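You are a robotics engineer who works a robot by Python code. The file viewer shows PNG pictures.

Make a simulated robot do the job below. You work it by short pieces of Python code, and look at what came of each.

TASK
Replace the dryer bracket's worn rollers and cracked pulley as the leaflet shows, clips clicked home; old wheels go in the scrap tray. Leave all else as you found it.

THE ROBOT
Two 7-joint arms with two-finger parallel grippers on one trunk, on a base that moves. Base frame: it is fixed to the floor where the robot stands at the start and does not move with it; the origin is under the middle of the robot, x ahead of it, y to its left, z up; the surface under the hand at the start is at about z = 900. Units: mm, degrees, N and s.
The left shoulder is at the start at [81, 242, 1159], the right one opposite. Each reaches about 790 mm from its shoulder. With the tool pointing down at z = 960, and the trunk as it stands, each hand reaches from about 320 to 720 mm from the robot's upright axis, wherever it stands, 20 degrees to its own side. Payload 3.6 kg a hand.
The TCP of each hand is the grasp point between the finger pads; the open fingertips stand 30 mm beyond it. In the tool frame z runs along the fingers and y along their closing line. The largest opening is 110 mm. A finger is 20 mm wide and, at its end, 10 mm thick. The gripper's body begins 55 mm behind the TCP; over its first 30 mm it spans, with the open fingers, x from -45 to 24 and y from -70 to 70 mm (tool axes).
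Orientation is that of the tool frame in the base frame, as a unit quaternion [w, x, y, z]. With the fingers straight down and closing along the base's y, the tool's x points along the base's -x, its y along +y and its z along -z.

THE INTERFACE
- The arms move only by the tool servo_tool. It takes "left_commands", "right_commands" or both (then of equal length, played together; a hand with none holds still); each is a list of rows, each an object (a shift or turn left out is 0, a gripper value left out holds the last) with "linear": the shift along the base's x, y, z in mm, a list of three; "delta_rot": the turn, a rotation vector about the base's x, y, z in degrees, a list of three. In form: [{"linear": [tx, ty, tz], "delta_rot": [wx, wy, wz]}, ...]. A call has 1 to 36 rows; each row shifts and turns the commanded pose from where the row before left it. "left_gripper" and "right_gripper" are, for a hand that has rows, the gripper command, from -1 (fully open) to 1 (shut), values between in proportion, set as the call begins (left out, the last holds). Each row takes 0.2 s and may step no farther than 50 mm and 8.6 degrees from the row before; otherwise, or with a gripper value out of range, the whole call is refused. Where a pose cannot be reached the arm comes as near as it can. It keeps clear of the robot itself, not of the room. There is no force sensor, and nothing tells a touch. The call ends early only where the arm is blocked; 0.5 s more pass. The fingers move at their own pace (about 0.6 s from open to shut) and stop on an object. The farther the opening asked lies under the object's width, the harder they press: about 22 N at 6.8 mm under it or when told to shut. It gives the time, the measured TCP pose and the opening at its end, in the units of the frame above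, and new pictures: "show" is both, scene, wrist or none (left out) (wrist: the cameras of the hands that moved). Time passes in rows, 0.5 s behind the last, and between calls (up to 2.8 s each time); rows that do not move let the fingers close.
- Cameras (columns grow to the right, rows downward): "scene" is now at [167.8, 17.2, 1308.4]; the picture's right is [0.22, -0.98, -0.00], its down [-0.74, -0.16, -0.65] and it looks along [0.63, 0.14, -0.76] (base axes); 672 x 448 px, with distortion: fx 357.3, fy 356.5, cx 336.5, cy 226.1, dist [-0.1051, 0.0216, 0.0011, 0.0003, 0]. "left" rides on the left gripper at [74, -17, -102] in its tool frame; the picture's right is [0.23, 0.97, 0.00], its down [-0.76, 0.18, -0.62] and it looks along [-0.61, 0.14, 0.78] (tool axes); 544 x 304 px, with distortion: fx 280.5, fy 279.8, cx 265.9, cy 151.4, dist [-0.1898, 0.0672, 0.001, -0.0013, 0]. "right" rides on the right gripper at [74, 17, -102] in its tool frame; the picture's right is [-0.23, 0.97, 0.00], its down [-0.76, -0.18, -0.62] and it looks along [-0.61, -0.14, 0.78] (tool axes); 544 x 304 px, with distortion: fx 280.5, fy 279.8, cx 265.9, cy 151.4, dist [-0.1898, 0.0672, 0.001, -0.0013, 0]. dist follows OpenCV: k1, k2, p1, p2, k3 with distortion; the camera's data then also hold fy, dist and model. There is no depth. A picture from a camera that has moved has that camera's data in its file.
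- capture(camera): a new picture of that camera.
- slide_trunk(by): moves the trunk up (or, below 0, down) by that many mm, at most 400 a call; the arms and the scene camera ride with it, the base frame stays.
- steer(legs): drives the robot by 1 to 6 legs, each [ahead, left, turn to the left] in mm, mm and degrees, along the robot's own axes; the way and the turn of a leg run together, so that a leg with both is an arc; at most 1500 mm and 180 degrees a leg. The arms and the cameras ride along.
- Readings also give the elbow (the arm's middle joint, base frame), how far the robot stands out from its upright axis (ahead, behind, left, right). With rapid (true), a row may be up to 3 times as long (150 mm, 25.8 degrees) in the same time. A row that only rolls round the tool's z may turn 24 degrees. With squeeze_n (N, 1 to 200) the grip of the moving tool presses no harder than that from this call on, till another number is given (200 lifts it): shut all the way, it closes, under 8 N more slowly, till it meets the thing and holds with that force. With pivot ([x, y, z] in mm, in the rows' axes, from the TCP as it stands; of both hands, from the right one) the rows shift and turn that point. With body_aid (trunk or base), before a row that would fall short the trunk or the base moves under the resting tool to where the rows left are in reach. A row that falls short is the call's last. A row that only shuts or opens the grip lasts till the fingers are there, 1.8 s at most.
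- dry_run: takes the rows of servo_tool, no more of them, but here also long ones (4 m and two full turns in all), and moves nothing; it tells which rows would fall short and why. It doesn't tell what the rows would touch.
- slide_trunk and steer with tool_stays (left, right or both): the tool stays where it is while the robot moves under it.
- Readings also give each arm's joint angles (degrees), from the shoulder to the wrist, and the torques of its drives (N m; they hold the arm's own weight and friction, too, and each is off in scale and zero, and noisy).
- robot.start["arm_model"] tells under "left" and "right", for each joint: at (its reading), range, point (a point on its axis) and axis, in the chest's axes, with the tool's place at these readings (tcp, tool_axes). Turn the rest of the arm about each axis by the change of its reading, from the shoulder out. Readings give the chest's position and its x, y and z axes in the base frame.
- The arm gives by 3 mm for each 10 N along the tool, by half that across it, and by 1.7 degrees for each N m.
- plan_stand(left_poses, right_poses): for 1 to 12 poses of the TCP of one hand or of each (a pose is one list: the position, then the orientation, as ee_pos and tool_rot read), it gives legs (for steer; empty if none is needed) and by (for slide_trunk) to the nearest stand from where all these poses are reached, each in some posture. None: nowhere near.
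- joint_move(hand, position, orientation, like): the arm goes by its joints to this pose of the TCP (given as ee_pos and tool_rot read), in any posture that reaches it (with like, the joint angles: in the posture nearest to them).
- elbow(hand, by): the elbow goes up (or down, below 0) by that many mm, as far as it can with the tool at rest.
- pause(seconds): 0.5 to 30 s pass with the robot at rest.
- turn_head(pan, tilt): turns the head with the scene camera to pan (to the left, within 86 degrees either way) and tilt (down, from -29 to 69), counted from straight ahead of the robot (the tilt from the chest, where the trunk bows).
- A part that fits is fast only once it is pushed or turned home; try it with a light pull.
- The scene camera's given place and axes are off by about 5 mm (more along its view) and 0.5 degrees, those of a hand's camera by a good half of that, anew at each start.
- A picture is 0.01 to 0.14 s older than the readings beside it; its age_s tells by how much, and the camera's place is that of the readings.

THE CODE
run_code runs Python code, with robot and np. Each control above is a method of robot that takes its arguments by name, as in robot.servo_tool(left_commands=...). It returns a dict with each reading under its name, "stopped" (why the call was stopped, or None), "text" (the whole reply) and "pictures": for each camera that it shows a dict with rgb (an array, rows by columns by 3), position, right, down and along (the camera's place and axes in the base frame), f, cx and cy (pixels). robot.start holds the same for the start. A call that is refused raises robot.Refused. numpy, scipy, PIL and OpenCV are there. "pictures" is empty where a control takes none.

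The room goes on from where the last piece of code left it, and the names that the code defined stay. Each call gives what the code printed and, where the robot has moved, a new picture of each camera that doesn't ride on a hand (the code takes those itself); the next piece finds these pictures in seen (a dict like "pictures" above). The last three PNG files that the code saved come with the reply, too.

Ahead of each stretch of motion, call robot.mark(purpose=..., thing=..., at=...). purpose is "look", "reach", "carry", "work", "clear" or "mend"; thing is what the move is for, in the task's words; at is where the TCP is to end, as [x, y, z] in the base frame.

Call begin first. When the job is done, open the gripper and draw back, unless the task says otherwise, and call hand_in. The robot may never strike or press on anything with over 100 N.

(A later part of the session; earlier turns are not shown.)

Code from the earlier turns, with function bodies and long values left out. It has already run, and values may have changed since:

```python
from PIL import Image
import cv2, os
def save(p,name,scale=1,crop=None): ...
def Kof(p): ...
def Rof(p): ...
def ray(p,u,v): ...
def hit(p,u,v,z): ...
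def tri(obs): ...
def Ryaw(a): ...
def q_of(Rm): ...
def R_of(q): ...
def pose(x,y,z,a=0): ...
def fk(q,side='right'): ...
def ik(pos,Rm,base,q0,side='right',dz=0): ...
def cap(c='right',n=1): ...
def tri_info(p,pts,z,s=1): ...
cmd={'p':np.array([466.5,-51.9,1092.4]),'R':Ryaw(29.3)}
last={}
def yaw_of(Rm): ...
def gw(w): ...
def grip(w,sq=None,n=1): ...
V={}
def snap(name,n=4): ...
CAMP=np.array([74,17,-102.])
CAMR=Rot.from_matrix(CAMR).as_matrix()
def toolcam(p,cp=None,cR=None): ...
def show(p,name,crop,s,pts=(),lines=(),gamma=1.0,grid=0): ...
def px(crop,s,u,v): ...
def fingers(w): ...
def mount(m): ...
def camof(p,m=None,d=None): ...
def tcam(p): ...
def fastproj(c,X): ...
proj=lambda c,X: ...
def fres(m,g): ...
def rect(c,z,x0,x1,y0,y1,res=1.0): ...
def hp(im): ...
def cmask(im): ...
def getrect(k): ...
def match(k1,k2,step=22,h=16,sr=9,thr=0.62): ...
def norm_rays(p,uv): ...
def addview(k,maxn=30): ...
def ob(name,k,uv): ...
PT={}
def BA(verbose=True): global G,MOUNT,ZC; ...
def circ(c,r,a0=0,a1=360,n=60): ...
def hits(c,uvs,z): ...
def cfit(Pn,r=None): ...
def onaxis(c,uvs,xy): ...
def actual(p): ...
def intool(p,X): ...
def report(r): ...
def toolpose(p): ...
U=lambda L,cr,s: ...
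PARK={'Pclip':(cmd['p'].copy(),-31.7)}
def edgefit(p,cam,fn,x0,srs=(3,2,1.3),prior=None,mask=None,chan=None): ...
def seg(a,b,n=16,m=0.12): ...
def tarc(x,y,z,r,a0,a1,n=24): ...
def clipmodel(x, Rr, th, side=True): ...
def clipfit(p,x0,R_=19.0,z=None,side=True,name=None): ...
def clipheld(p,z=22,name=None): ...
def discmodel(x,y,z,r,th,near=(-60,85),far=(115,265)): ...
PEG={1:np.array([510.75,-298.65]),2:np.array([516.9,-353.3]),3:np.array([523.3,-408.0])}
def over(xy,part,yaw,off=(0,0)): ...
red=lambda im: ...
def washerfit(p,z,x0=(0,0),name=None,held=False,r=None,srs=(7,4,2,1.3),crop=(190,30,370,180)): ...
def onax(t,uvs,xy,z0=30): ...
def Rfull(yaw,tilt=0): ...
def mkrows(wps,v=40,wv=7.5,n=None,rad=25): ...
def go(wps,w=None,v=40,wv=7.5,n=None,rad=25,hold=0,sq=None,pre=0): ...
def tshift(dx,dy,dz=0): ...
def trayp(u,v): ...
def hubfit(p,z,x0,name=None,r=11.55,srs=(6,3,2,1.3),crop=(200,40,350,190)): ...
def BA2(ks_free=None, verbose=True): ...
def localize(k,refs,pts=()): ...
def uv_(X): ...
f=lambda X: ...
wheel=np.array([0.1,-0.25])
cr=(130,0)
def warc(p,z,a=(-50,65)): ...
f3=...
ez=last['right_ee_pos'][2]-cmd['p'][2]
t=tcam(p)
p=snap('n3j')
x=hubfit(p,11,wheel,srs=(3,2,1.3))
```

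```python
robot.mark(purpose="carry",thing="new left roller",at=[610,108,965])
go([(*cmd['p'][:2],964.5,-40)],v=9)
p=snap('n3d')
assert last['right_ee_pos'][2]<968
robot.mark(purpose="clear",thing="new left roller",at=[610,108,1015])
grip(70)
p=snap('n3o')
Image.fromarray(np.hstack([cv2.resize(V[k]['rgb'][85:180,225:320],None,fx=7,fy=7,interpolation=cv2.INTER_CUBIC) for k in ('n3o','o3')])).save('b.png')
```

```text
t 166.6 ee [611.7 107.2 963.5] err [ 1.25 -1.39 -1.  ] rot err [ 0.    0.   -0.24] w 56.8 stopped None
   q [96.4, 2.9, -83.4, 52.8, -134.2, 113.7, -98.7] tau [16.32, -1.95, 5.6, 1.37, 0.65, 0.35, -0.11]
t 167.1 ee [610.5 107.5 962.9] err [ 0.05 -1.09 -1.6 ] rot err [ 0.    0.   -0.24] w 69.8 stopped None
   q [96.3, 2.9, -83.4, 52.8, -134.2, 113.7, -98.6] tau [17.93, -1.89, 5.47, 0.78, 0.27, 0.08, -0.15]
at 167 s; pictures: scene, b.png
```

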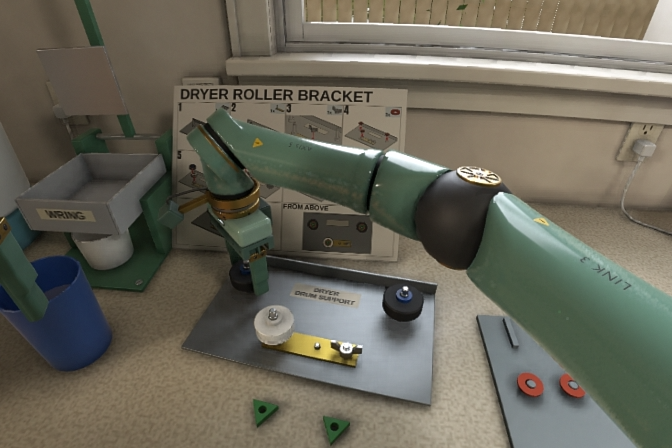

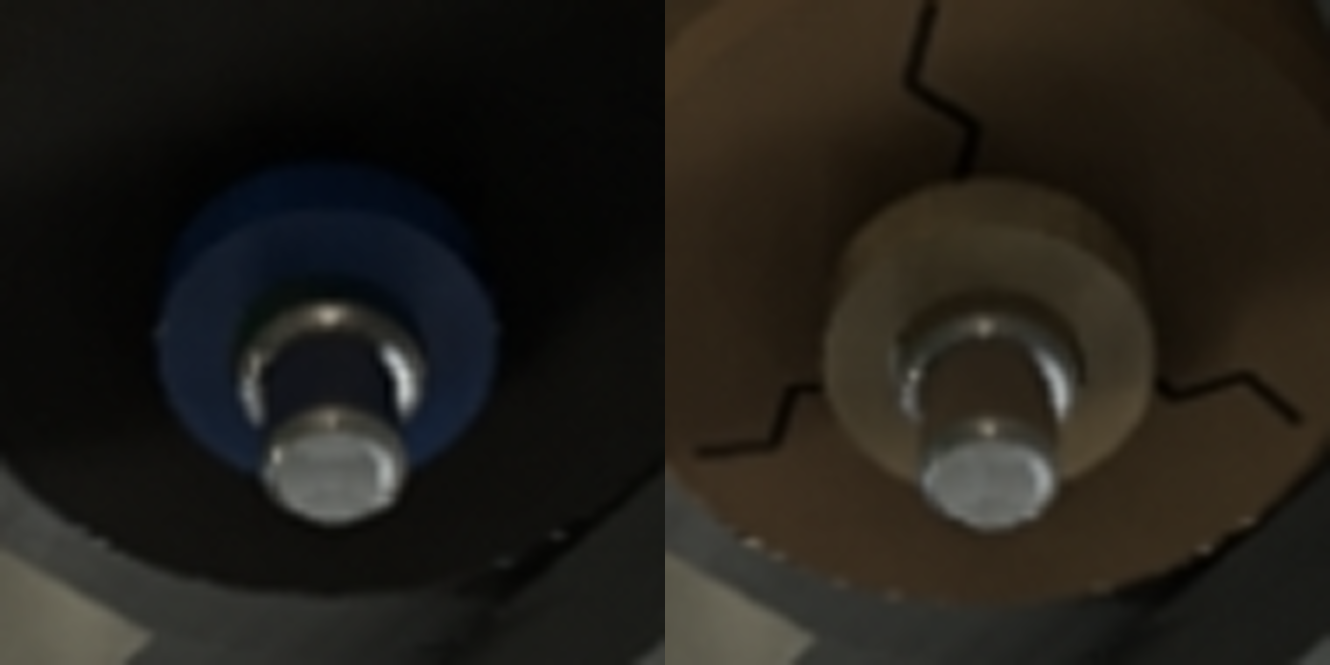

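```python
def go2(wps,tail,w=None,v=42,rad=22,vt=2.0,nt=None):
    rows,Q=mkrows(wps,v=v,rad=rad);keep=dict(cmd)
    cmd['p']=Q[:3].copy();cmd['yaw'],cmd['tilt']=Q[3:];cmd['R']=Rfull(*Q[3:])
    rows2,Q=mkrows(tail,v=vt,rad=1,n=nt);cmd.update(keep)
    kw={} if w is None else {'right_gripper':gw(w)}
    r=robot.servo_tool(right_commands=rows+rows2,**kw)
    cmd['p']=Q[:3].copy();cmd['yaw'],cmd['tilt']=Q[3:];cmd['R']=Rfull(*Q[3:]);report(r)
    if r['stopped']: print(r['text']); raise RuntimeError('stopped')
def holefit(p,z,x0,r0=6.55,name=None,a=(0,350),srs=(3,2,1.3),chan=None):
    x,e,ls,E=edgefit(p,tcam(p),lambda x:[tarc(x[0],x[1],z,x[2],*a,40)],[*x0,r0],srs=srs,chan=chan,prior=lambda x:[(x[2]-r0)*2]);print('hole',x,round(e,2));return x
pp,yw=PARK['Lw'];tg=PEG[3]+[0.5,-0.5]
robot.mark(purpose="reach",thing="left roller's upper washer",at=[*tg,943])
go([tshift(0,0,55),(560,-200,1020,-40),(*tg,990,-40),(*tg,966,-40)],v=42,rad=22)
go([(*tg,943,-40)],w=43,v=8)
p=snap('b3');x=washerfit(p,24.5,name='a.png')
```

```text
t 171.5 ee [ 523.2 -408.5  964.3] err [-0.6  0.  -1.7] rot err [ 0.    0.   -0.24] w 69.8 stopped None
   q [89.0, 109.2, -82.4, 136.9, -121.8, 103.4, -115.1] tau [1.6, 0.74, 5.76, 0.51, 0.25, 0.14, -0.09]
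t 172.8 ee [ 522.8 -408.3  941.3] err [-1.   0.2 -1.7] rot err [ 0.    0.   -0.24] w 42.8 stopped None
   q [89.9, 108.6, -88.3, 136.7, -123.9, 99.2, -112.8] tau [0.82, 1.26, 5.69, 0.73, 0.3, 0.0, -0.14]
washer in tool [-0.6  -0.37 16.18] res 0.19
at 173 s; pictures: scene, a.png
```

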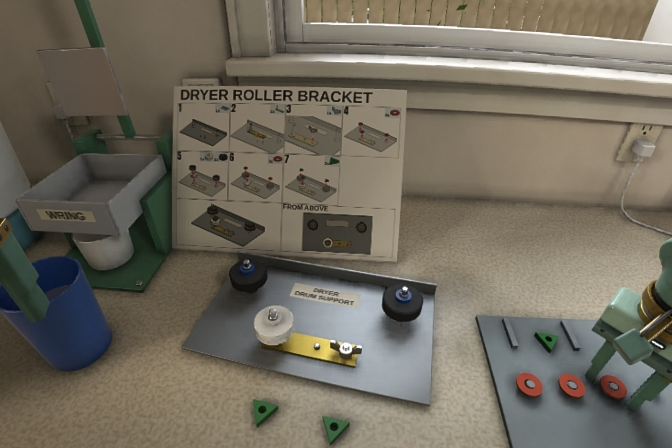

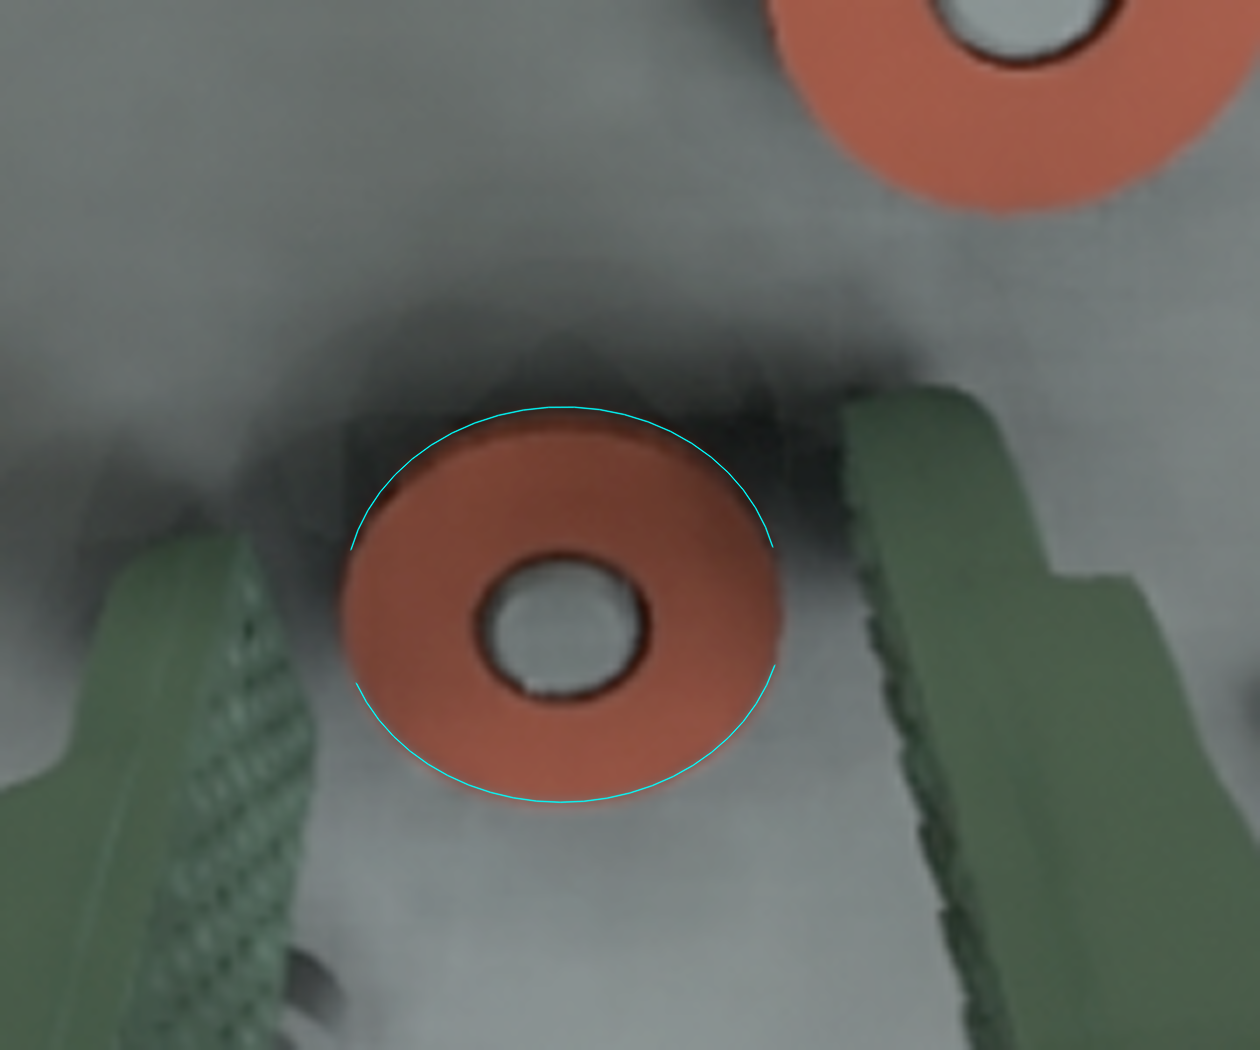

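```python
grip(0)
p=snap('b3c');x=washerfit(p,23,held=True);xh=holefit(p,23,x)
assert 27<last['right_gripper_width']<34
tg=over(PT['L'][:2],x,-40,(0.3,-0.2))
robot.mark(purpose="carry",thing="left roller's upper washer",at=[*tg,980])
go2([tshift(0,0,50),(570,-200,1020,-40),(*tg,1022,-40),(*tg,1000,-40)],[(*tg,995.5,-40)],nt=4)
p=snap('b3h');x=washerfit(p,23,held=True);t=tcam(p)
localize('b3h',['h3','w3','h1','R1']);X=intool(p,PT['L']);print(X)
show(p,'a.png',(220,70,320,160),11,lines=[proj(t,circ((x[0],x[1],X[2]),4.4))],gamma=0.6)
```

```text
t 173.3 ee [ 523.  -408.2  941.4] err [-0.8  0.3 -1.6] rot err [ 0.    0.   -0.24] w 31.0 stopped None
   q [89.9, 108.5, -88.2, 136.6, -123.8, 99.3, -112.8] tau [0.98, 0.32, 5.57, 0.38, 0.25, 0.07, -0.12]
washer in tool [0.2 0.1] res 0.27
hole [-0.04  0.17  5.25] 0.26
t 178.6 ee [610.7 107.6 996.8] err [ 0.27 -0.86  1.3 ] rot err [-0.11  0.04 -0.24] w 31.0 stopped None
   q [99.4, 2.6, -82.6, 52.4, -134.4, 117.7, -100.8] tau [18.25, -0.85, 5.41, 0.94, 0.31, 0.16, -0.15]
washer in tool [0.51 0.22] res 0.43
localized with 22 patches, d [ 0.88  0.73  0.3   0.03  0.03 -0.12] actual-cmd [0.53 0.43 0.97]
[ 0.67 -0.57 29.44]
at 179 s; pictures: scene, a.png
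```

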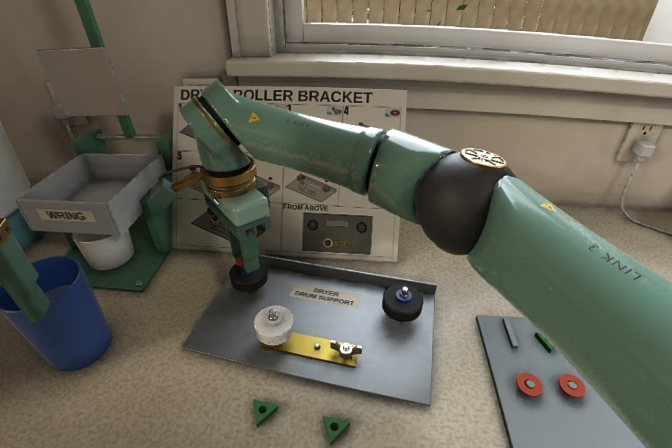

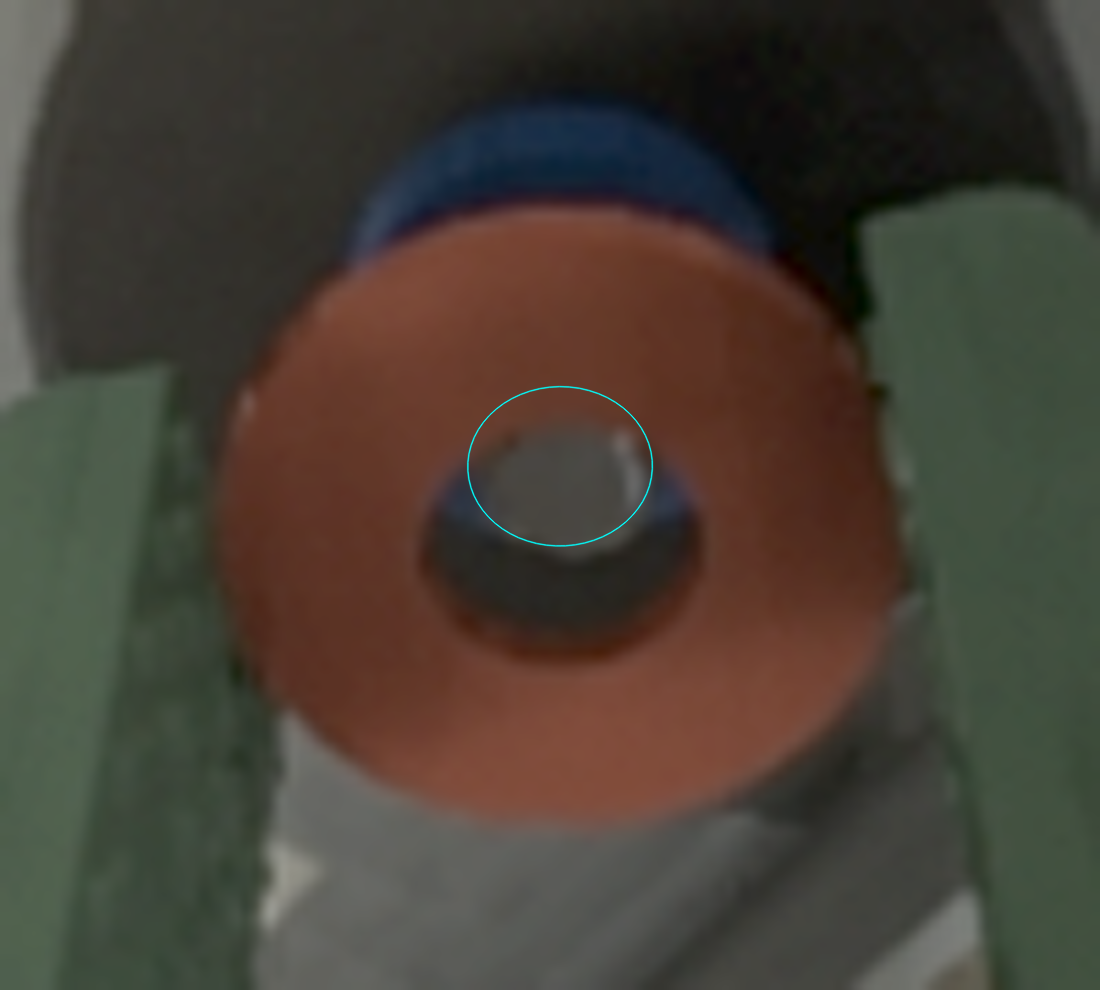

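```python
go([tshift(-0.2,0.1,-16)],v=4.5)
p=snap('b3d');x=washerfit(p,23,held=True)
show(p,'a.png',(210,60,330,170),9,gamma=0.6)
```

```text
t 180.1 ee [609.3 107.8 980.2] err [-1.35 -0.61  0.7 ] rot err [ 0.11 -0.04 -0.13] w 31.0 stopped None
   q [97.7, 2.8, -82.7, 52.9, -134.7, 115.9, -99.7] tau [15.83, -0.75, 4.81, 1.03, 0.32, 0.45, -0.14]
washer in tool [0.67 0.24] res 0.1
at 180 s; pictures: scene, a.png
```

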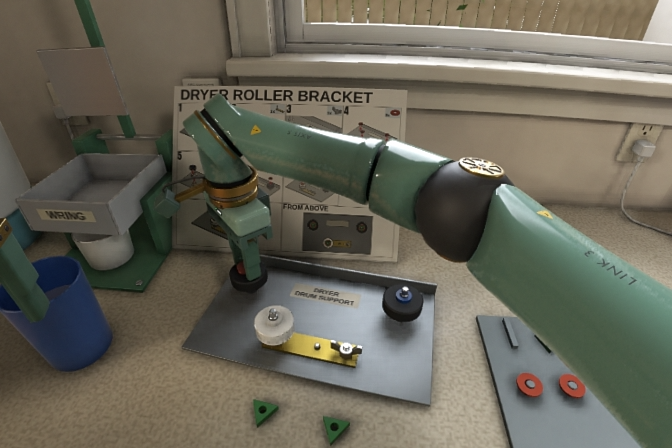

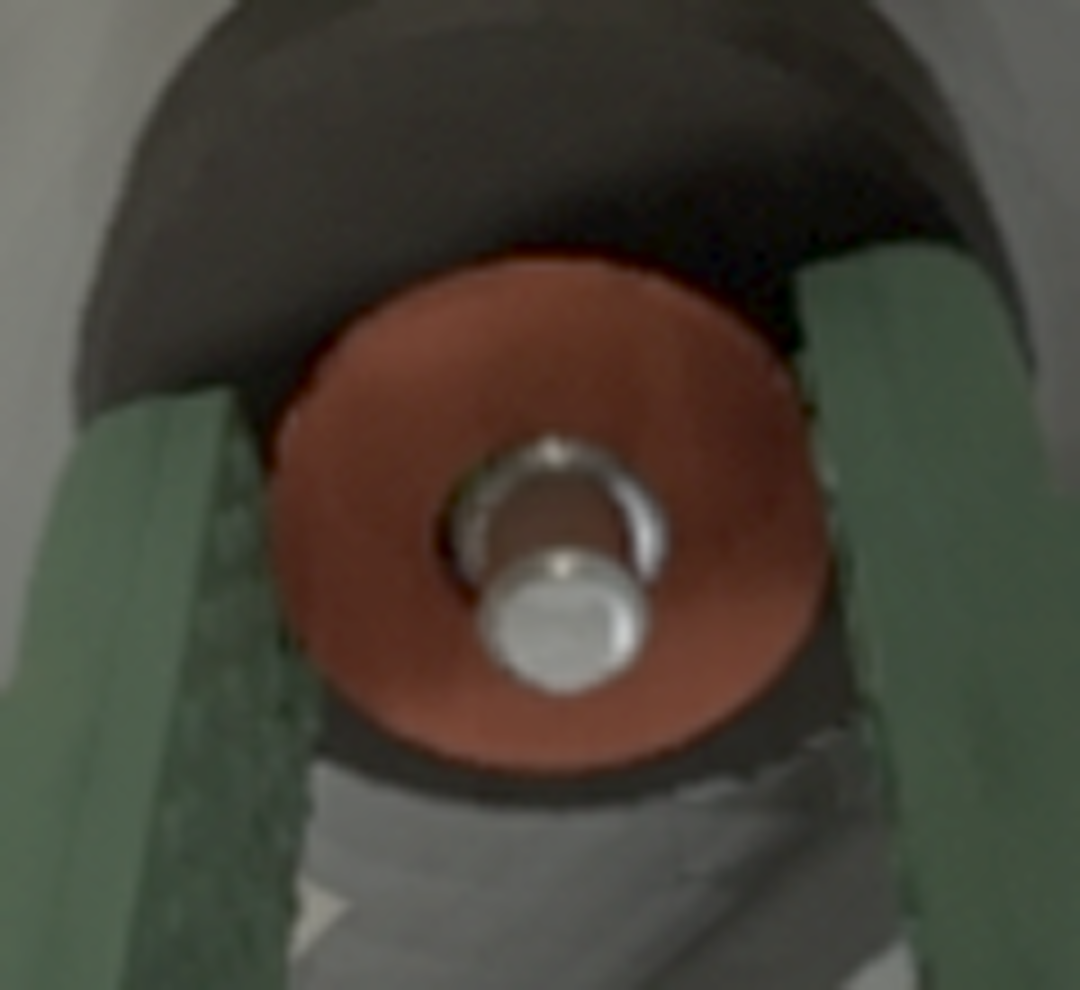

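```python
robot.mark(purpose="clear",thing="left roller's upper washer",at=[610,108,1015])
grip(43)
p=snap('b3o')
Image.fromarray(np.hstack([cv2.resize(V[k]['rgb'][70:160,225:320],None,fx=7,fy=7,interpolation=cv2.INTER_CUBIC) for k in ('b3o','w3')])).save('b.png')
tg=PEG[2]+[0.5,-0.3]
robot.mark(purpose="reach",thing="right roller's upper washer",at=[*tg,944])
go2([tshift(0,0,40),(560,-180,1020,-36),(*tg,990,-34),(*tg,950,-34)],[(*tg,944,-34)],nt=3)
p=snap('b2');x=washerfit(p,24,name='a.png')
```

```text
t 180.7 ee [609.  107.5 980.4] err [-1.65 -0.91  0.9 ] rot err [ 0.11 -0.04 -0.13] w 42.7 stopped None
   q [97.6, 3.1, -82.6, 53.5, -134.7, 115.8, -99.4] tau [18.31, -1.64, 5.3, 0.8, 0.33, 0.16, -0.15]
t 184.8 ee [ 516.  -352.8  945.7] err [-1.4  0.8  1.7] rot err [-0.22  0.07 -0.33] w 42.7 stopped None
   q [85.9, 98.9, -82.6, 140.4, -125.1, 101.8, -106.5] tau [3.05, 1.85, 5.47, 0.54, 0.27, 0.06, -0.15]
washer in tool [ 0.18  1.09 15.67] res 0.12
at 185 s; pictures: scene, b.png, a.png
```

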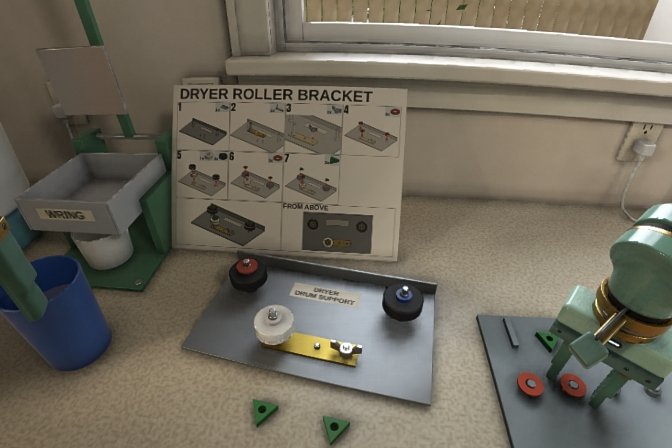

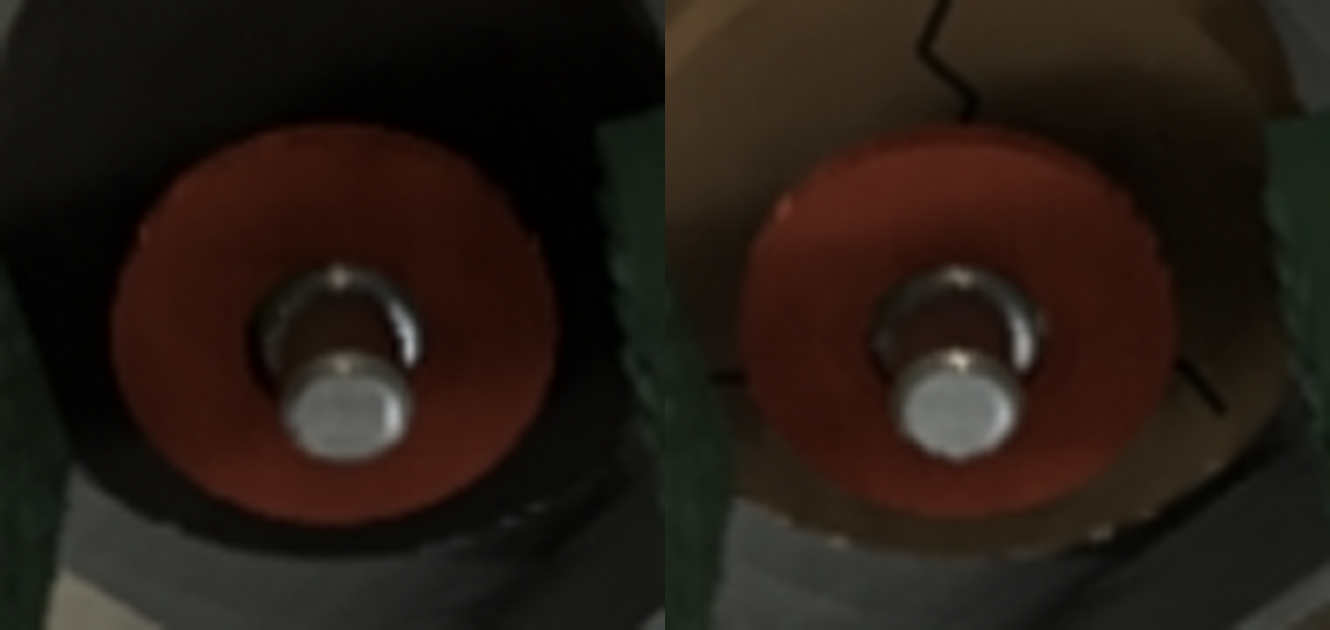

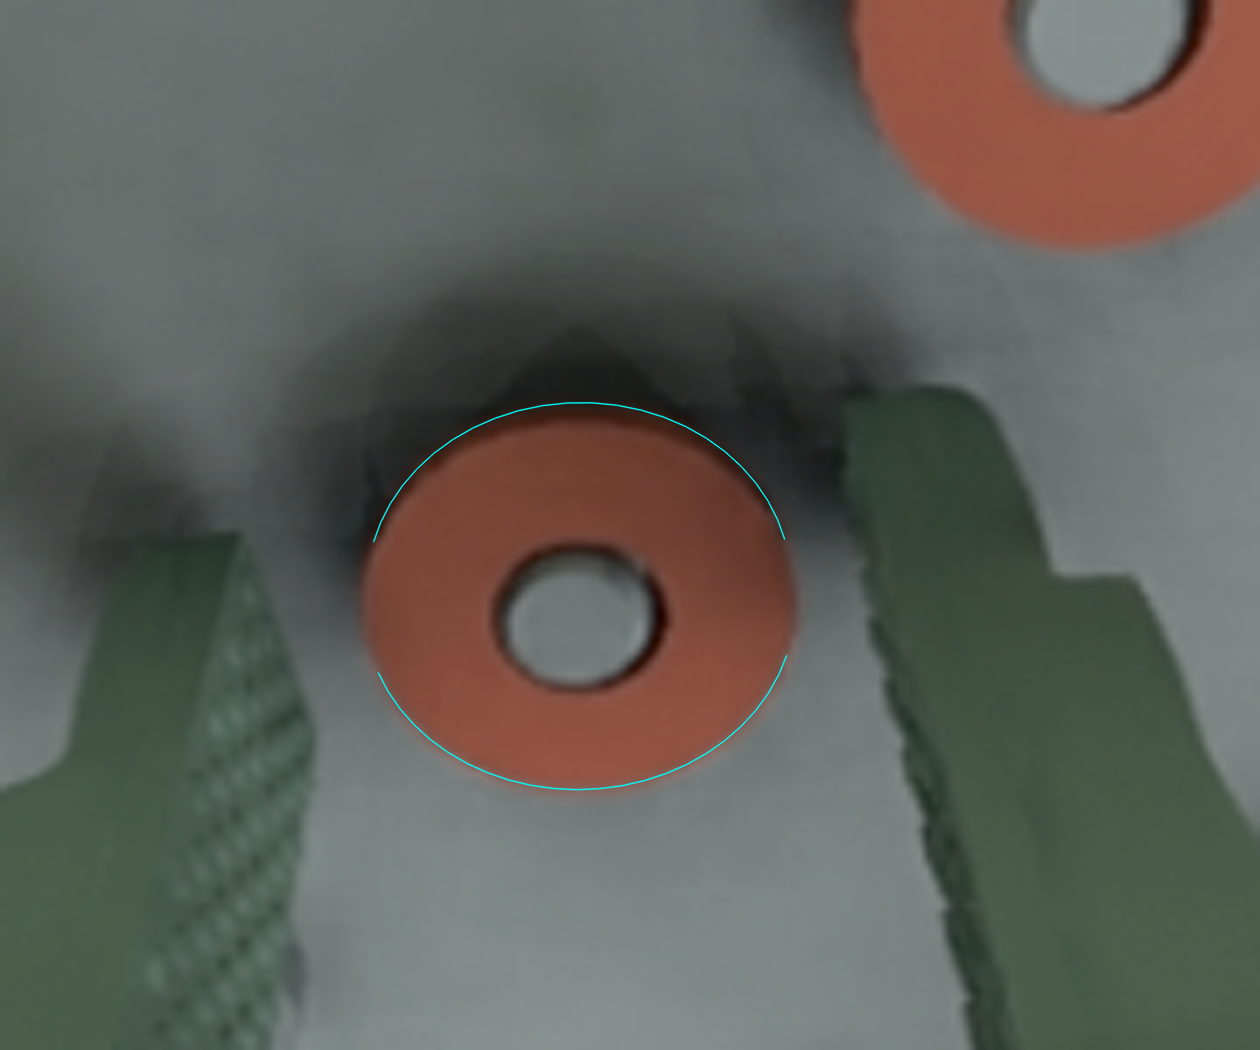

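```python
go([tshift(0,0.7,-1.2)],n=1)
grip(0)
p=snap('b2c');x=washerfit(p,24.5,held=True)
assert 27<last['right_gripper_width']<34
tg=over(PT['R'][:2],x,-34,(0.4,0.2))
robot.mark(purpose="carry",thing="right roller's upper washer",at=[*tg,981])
go2([tshift(0,0,55),(*tg,1025,-34),(*tg,1001.5,-34)],[(*tg,997,-34)],nt=4,v=38)
p=snap('b2h');x=washerfit(p,24.5,held=True);t=tcam(p)
localize('b2h',['h2','g2','o1u','w2']);X=intool(p,PT['R']);print(X)
show(p,'a.png',(220,70,320,160),11,lines=[proj(t,circ((x[0],x[1],X[2]),4.4))],gamma=0.6)
```

```text
t 185.3 ee [ 516.1 -351.6  943.7] err [-1.69  1.42  0.9 ] rot err [-0.22  0.07 -0.33] w 42.7 stopped None
   q [85.8, 98.7, -82.7, 140.4, -125.3, 101.6, -106.1] tau [2.78, 1.4, 5.52, 0.63, 0.25, 0.07, -0.15]
t 186.4 ee [ 516.1 -351.4  944. ] err [-1.69  1.62  1.2 ] rot err [-0.3   0.21 -0.33] w 30.9 stopped None
   q [85.7, 98.5, -82.6, 140.2, -125.3, 101.8, -106.2] tau [2.9, 0.96, 5.56, 0.19, 0.23, 0.05, -0.2]
washer in tool [-1.09  0.14] res 0.19
t 189.7 ee [ 599.7 -131.8  996.6] err [-0.87 -1.68 -0.4 ] rot err [-0.3   0.21 -0.33] w 30.9 stopped None
   q [95.4, 49.5, -78.8, 108.7, -132.2, 122.0, -99.7] tau [13.02, -1.08, 6.87, 0.16, 0.26, 0.05, -0.16]
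washer in tool [-0.47 -0.26] res 0.19
localized with 115 patches, d [-0.16  0.22 -0.48  0.    0.03 -0.  ] actual-cmd [-1.04 -0.39 -0.47]
[-1.51  0.85 29.53]
at 190 s; pictures: scene, a.png
```

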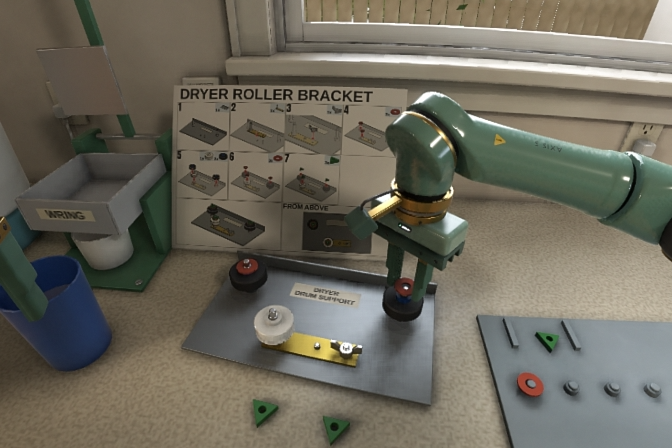

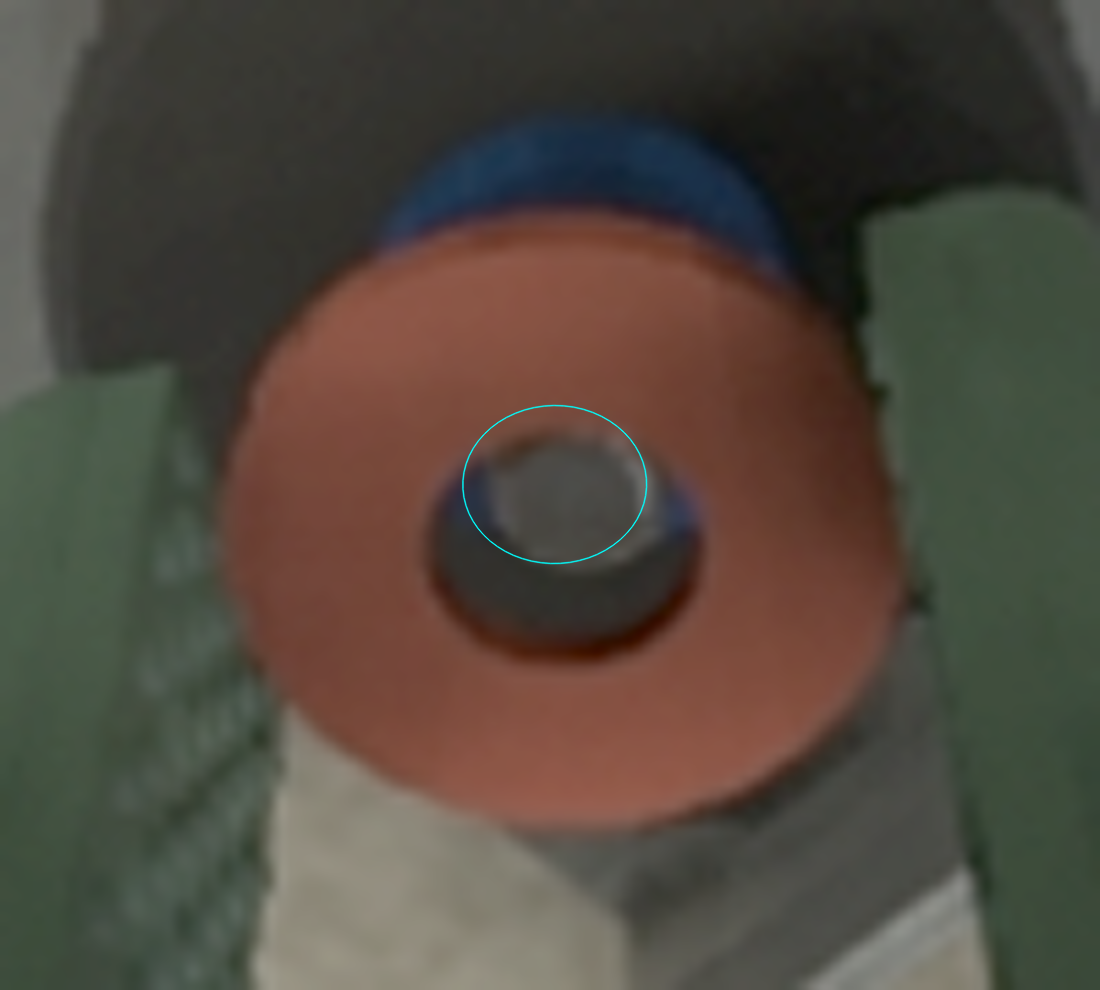

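```python
go([tshift(-0.2,0.4,-2),tshift(-0.2,0.4,-15.8)],v=4.5,rad=1)
p=snap('b2d');x=washerfit(p,24.5,held=True)
show(p,'a.png',(210,60,330,170),9,gamma=0.6)
```

```text
t 191.4 ee [ 598.9 -129.3  981.8] err [-2.06  0.6   0.6 ] rot err [-0.19  0.18 -0.33] w 30.9 stopped None
   q [93.5, 49.4, -79.1, 108.8, -132.8, 120.1, -98.7] tau [12.11, -0.65, 6.79, 0.99, 0.37, 0.02, -0.11]
washer in tool [-0.22  0.04] res 0.31
at 191 s; pictures: scene, a.png
```

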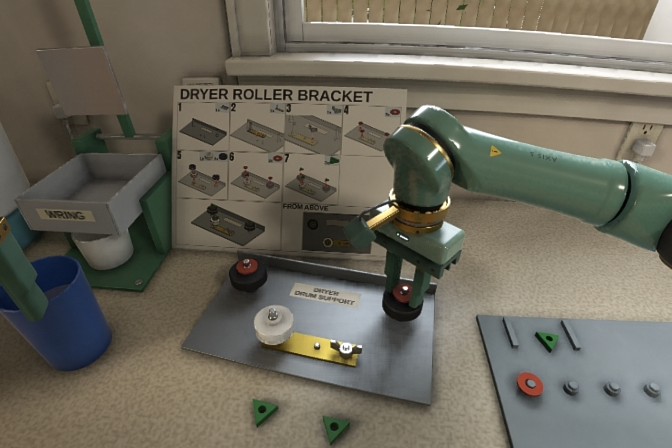

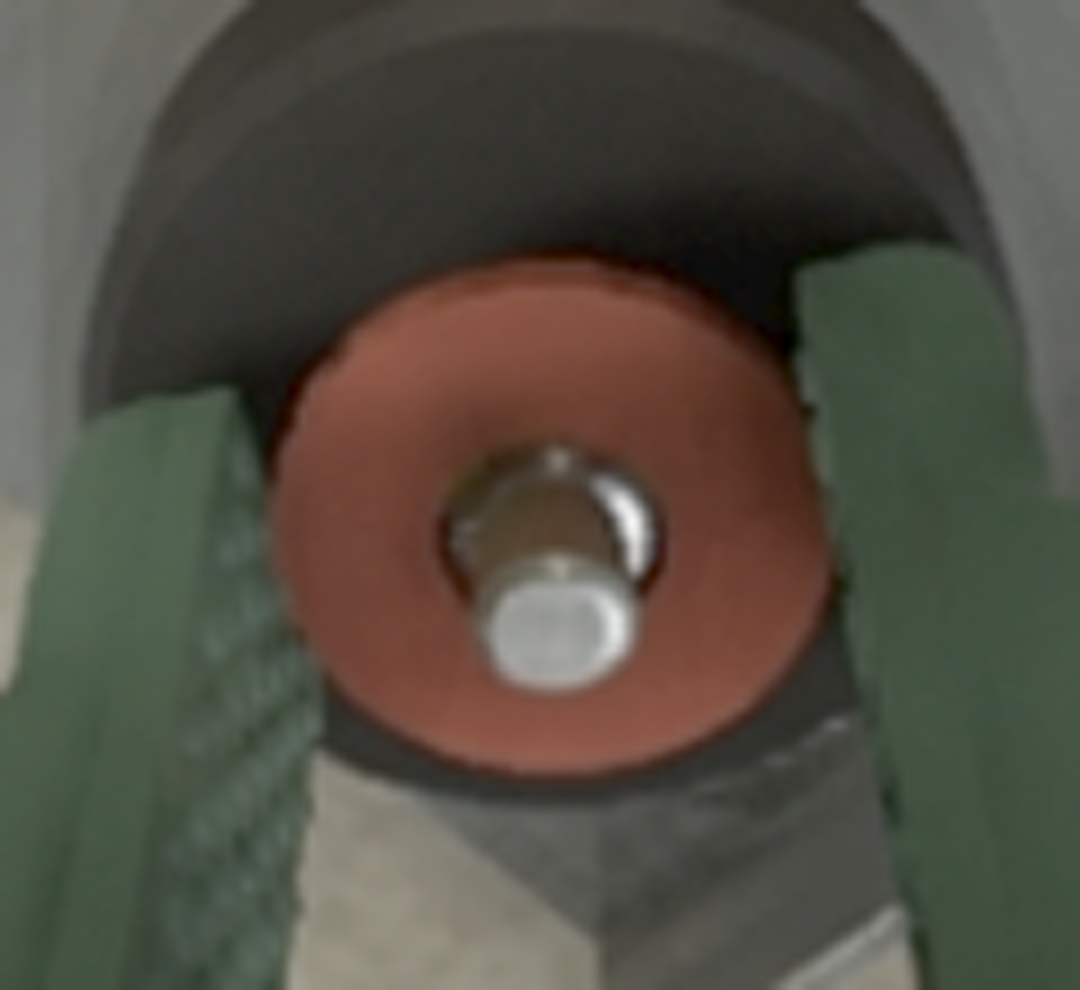

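```python
robot.mark(purpose="clear",thing="right roller's upper washer",at=[601,-130,1015])
grip(43)
p=snap('b2o')
Image.fromarray(np.hstack([cv2.resize(V[k]['rgb'][70:160,225:320],None,fx=7,fy=7,interpolation=cv2.INTER_CUBIC) for k in ('b2o','w2')])).save('b.png')
tg=PEG[1]+[1.0,-0.3]
robot.mark(purpose="reach",thing="pulley's upper washer",at=[*tg,943])
go2([tshift(0,0,40),(*tg,990,-32),(*tg,949,-32)],[(*tg,943,-32)],nt=3,v=36)
p=snap('b1');x=washerfit(p,24.5,name='a.png')
```

```text
t 191.9 ee [ 599.  -130.1  981.1] err [-1.96 -0.2  -0.1 ] rot err [-0.08  0.14 -0.33] w 43.1 stopped None
   q [93.4, 49.5, -79.1, 109.0, -132.9, 120.0, -98.5] tau [13.02, 0.06, 7.13, 0.66, 0.3, 0.07, -0.15]
t 194.8 ee [ 511.4 -299.5  945.6] err [-0.35 -0.55  2.6 ] rot err [-0.05  0.25 -0.16] w 43.1 stopped None
   q [84.3, 87.2, -79.7, 141.1, -127.8, 105.7, -98.2] tau [4.87, 1.03, 5.36, 0.53, 0.27, 0.02, -0.12]
washer in tool [ 1.53  1.38 15.8 ] res 0.15
at 195 s; pictures: scene, b.png, a.png
```

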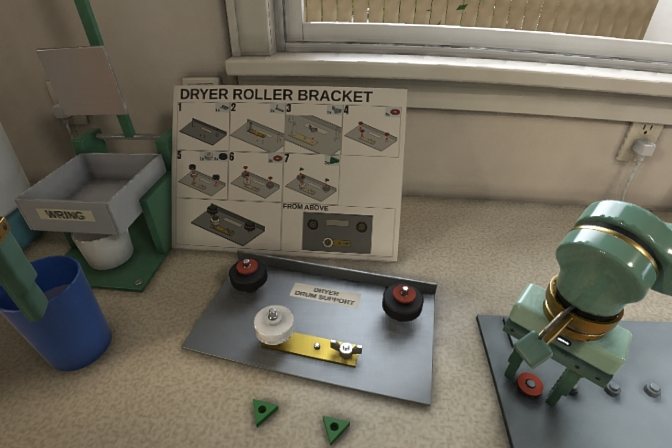

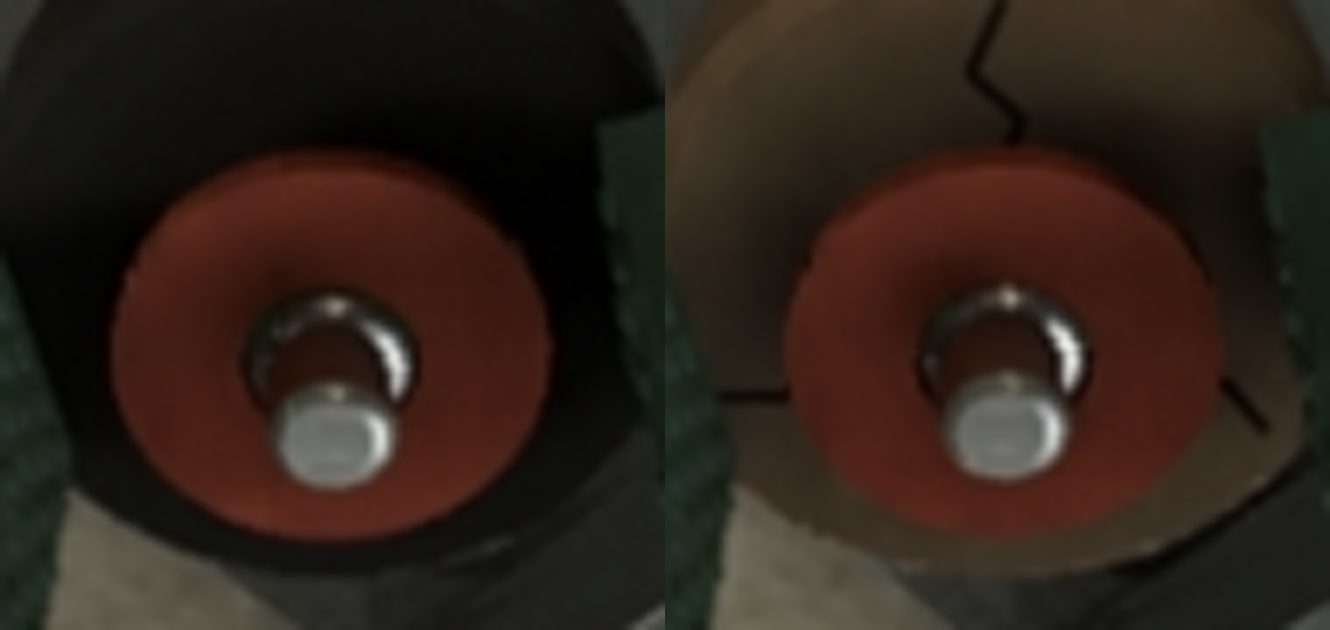

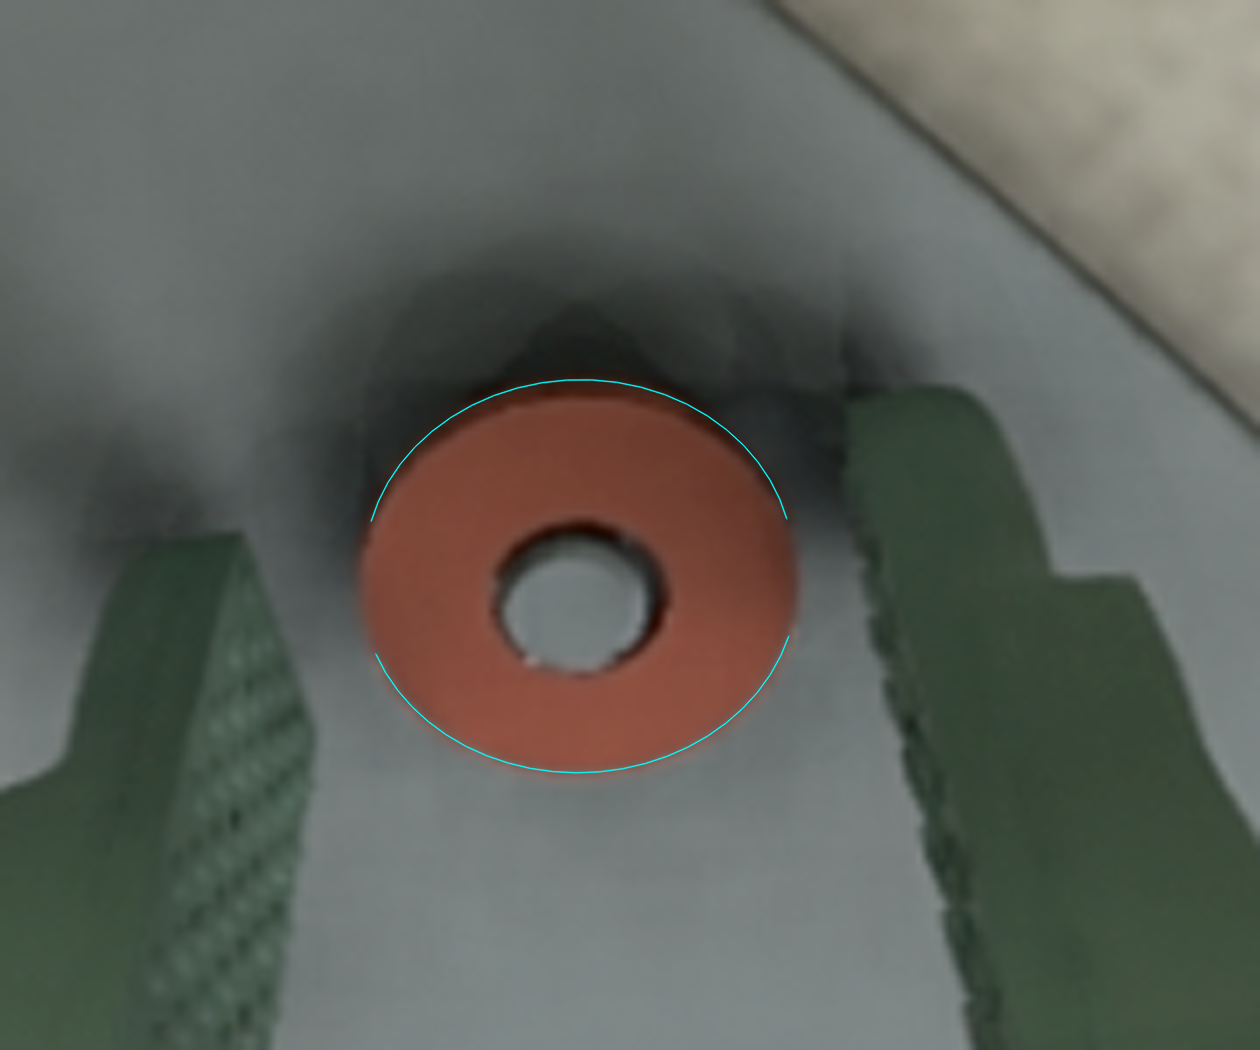

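```python
go([tshift(0.3,0.6,0)],w=0,n=1,hold=3)
p=snap('b1c');x=washerfit(p,25,held=True)
assert 27<last['right_gripper_width']<34
tg=over(PT['P'][:2],x,-32,(0.6,0.2))
robot.mark(purpose="carry",thing="pulley's upper washer",at=[*tg,985])
go2([tshift(0,0,55),(*tg,1028,-32),(*tg,1006,-32)],[(*tg,1001.5,-32)],nt=4,v=40)
p=snap('b1h');x=washerfit(p,25,held=True);t=tcam(p)
localize('b1h',['h1','u1','g1','w1','R0']);X=intool(p,PT['P']);print(X)
show(p,'a.png',(220,70,320,160),11,lines=[proj(t,circ((x[0],x[1],X[2]),4.4))],gamma=0.8)
```

```text
t 195.9 ee [ 510.7 -298.8  944.6] err [-1.11 -0.52  1.6 ] rot err [-0.05  0.25 -0.16] w 30.9 stopped None
   q [84.3, 86.9, -79.7, 141.3, -128.0, 105.8, -97.8] tau [5.08, 0.43, 5.14, 1.3, 0.6, 0.01, -0.15]
washer in tool [ 0.14 -0.25] res 0.13
t 199.5 ee [ 523.    34.7 1000.9] err [-0.34 -0.57 -0.6 ] rot err [-0.05  0.25 -0.16] w 30.9 stopped None
   q [96.7, 19.0, -80.2, 93.6, -134.6, 122.6, -86.9] tau [15.26, -1.53, 7.04, 0.51, 0.19, 0.04, -0.1]
washer in tool [0.1  0.05] res 0.19
localized with 325 patches, d [-0.32 -1.37 -0.69 -0.01  0.04 -0.05] actual-cmd [-0.81 -1.64 -0.66]
[ 0.6   1.17 29.74]
at 200 s; pictures: scene, a.png
```

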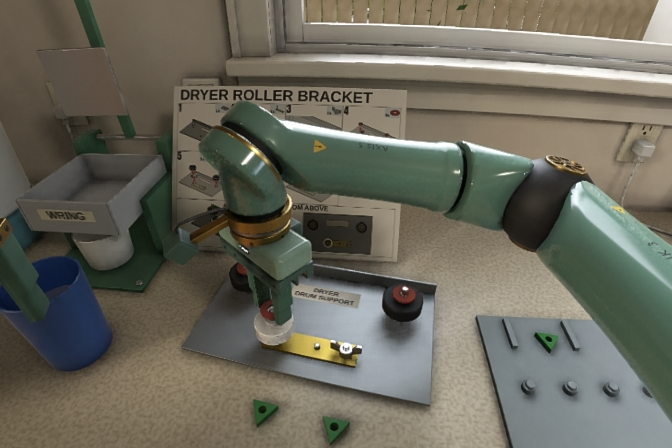

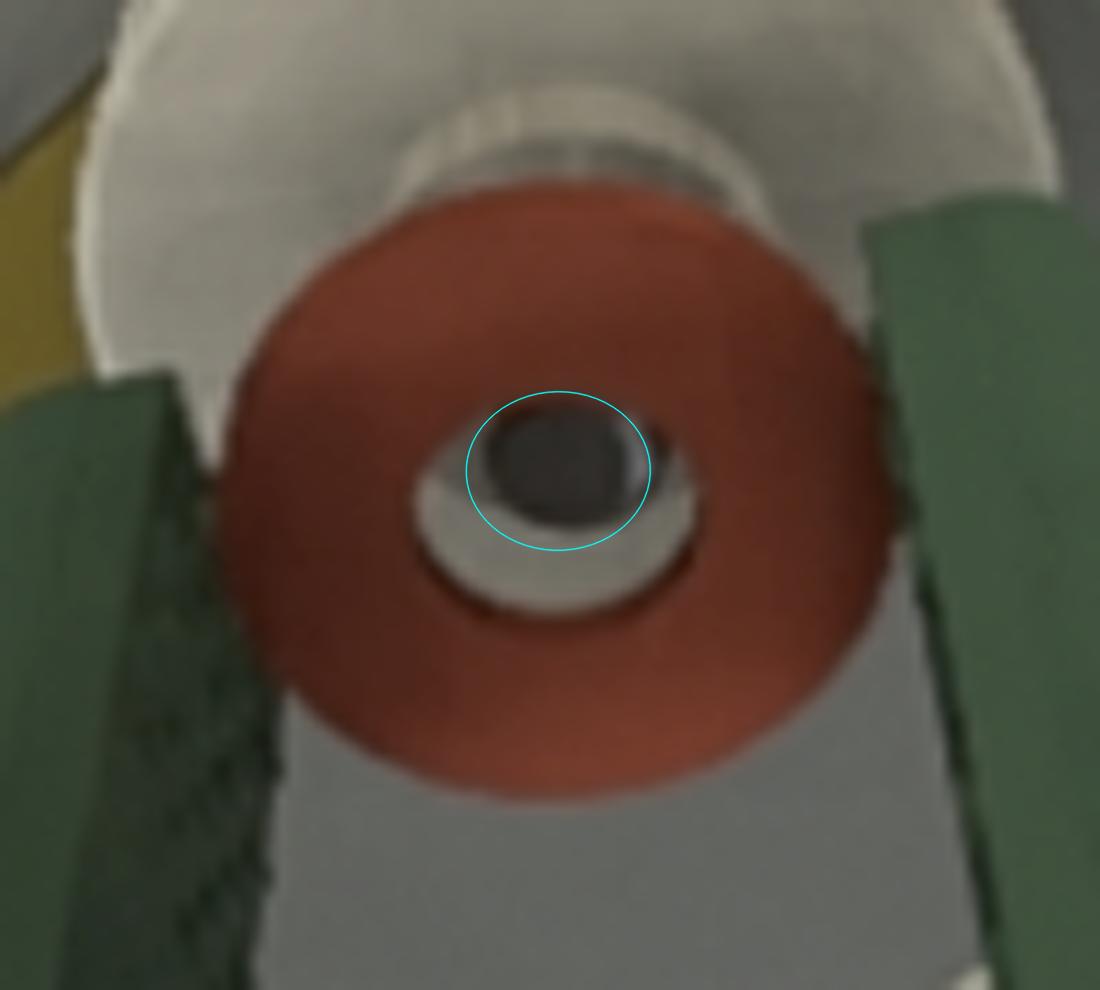

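```python
go([tshift(0.4,0.2,-2),tshift(0.4,0.2,-15.7)],v=4.5,rad=1)
p=snap('b1d');x=washerfit(p,25,held=True)
show(p,'a.png',(210,60,330,170),9,gamma=0.7)
```

```text
t 201.1 ee [523.6  34.8 988.3] err [ 0.49 -0.86  2.5 ] rot err [ 0.06  0.22 -0.16] w 30.9 stopped None
   q [95.2, 19.0, -80.8, 93.8, -135.3, 121.1, -86.0] tau [14.15, -1.87, 6.41, 1.09, 0.71, 0.16, -0.17]
washer in tool [0.23 0.06] res 0.12
at 201 s; pictures: scene, a.png
```

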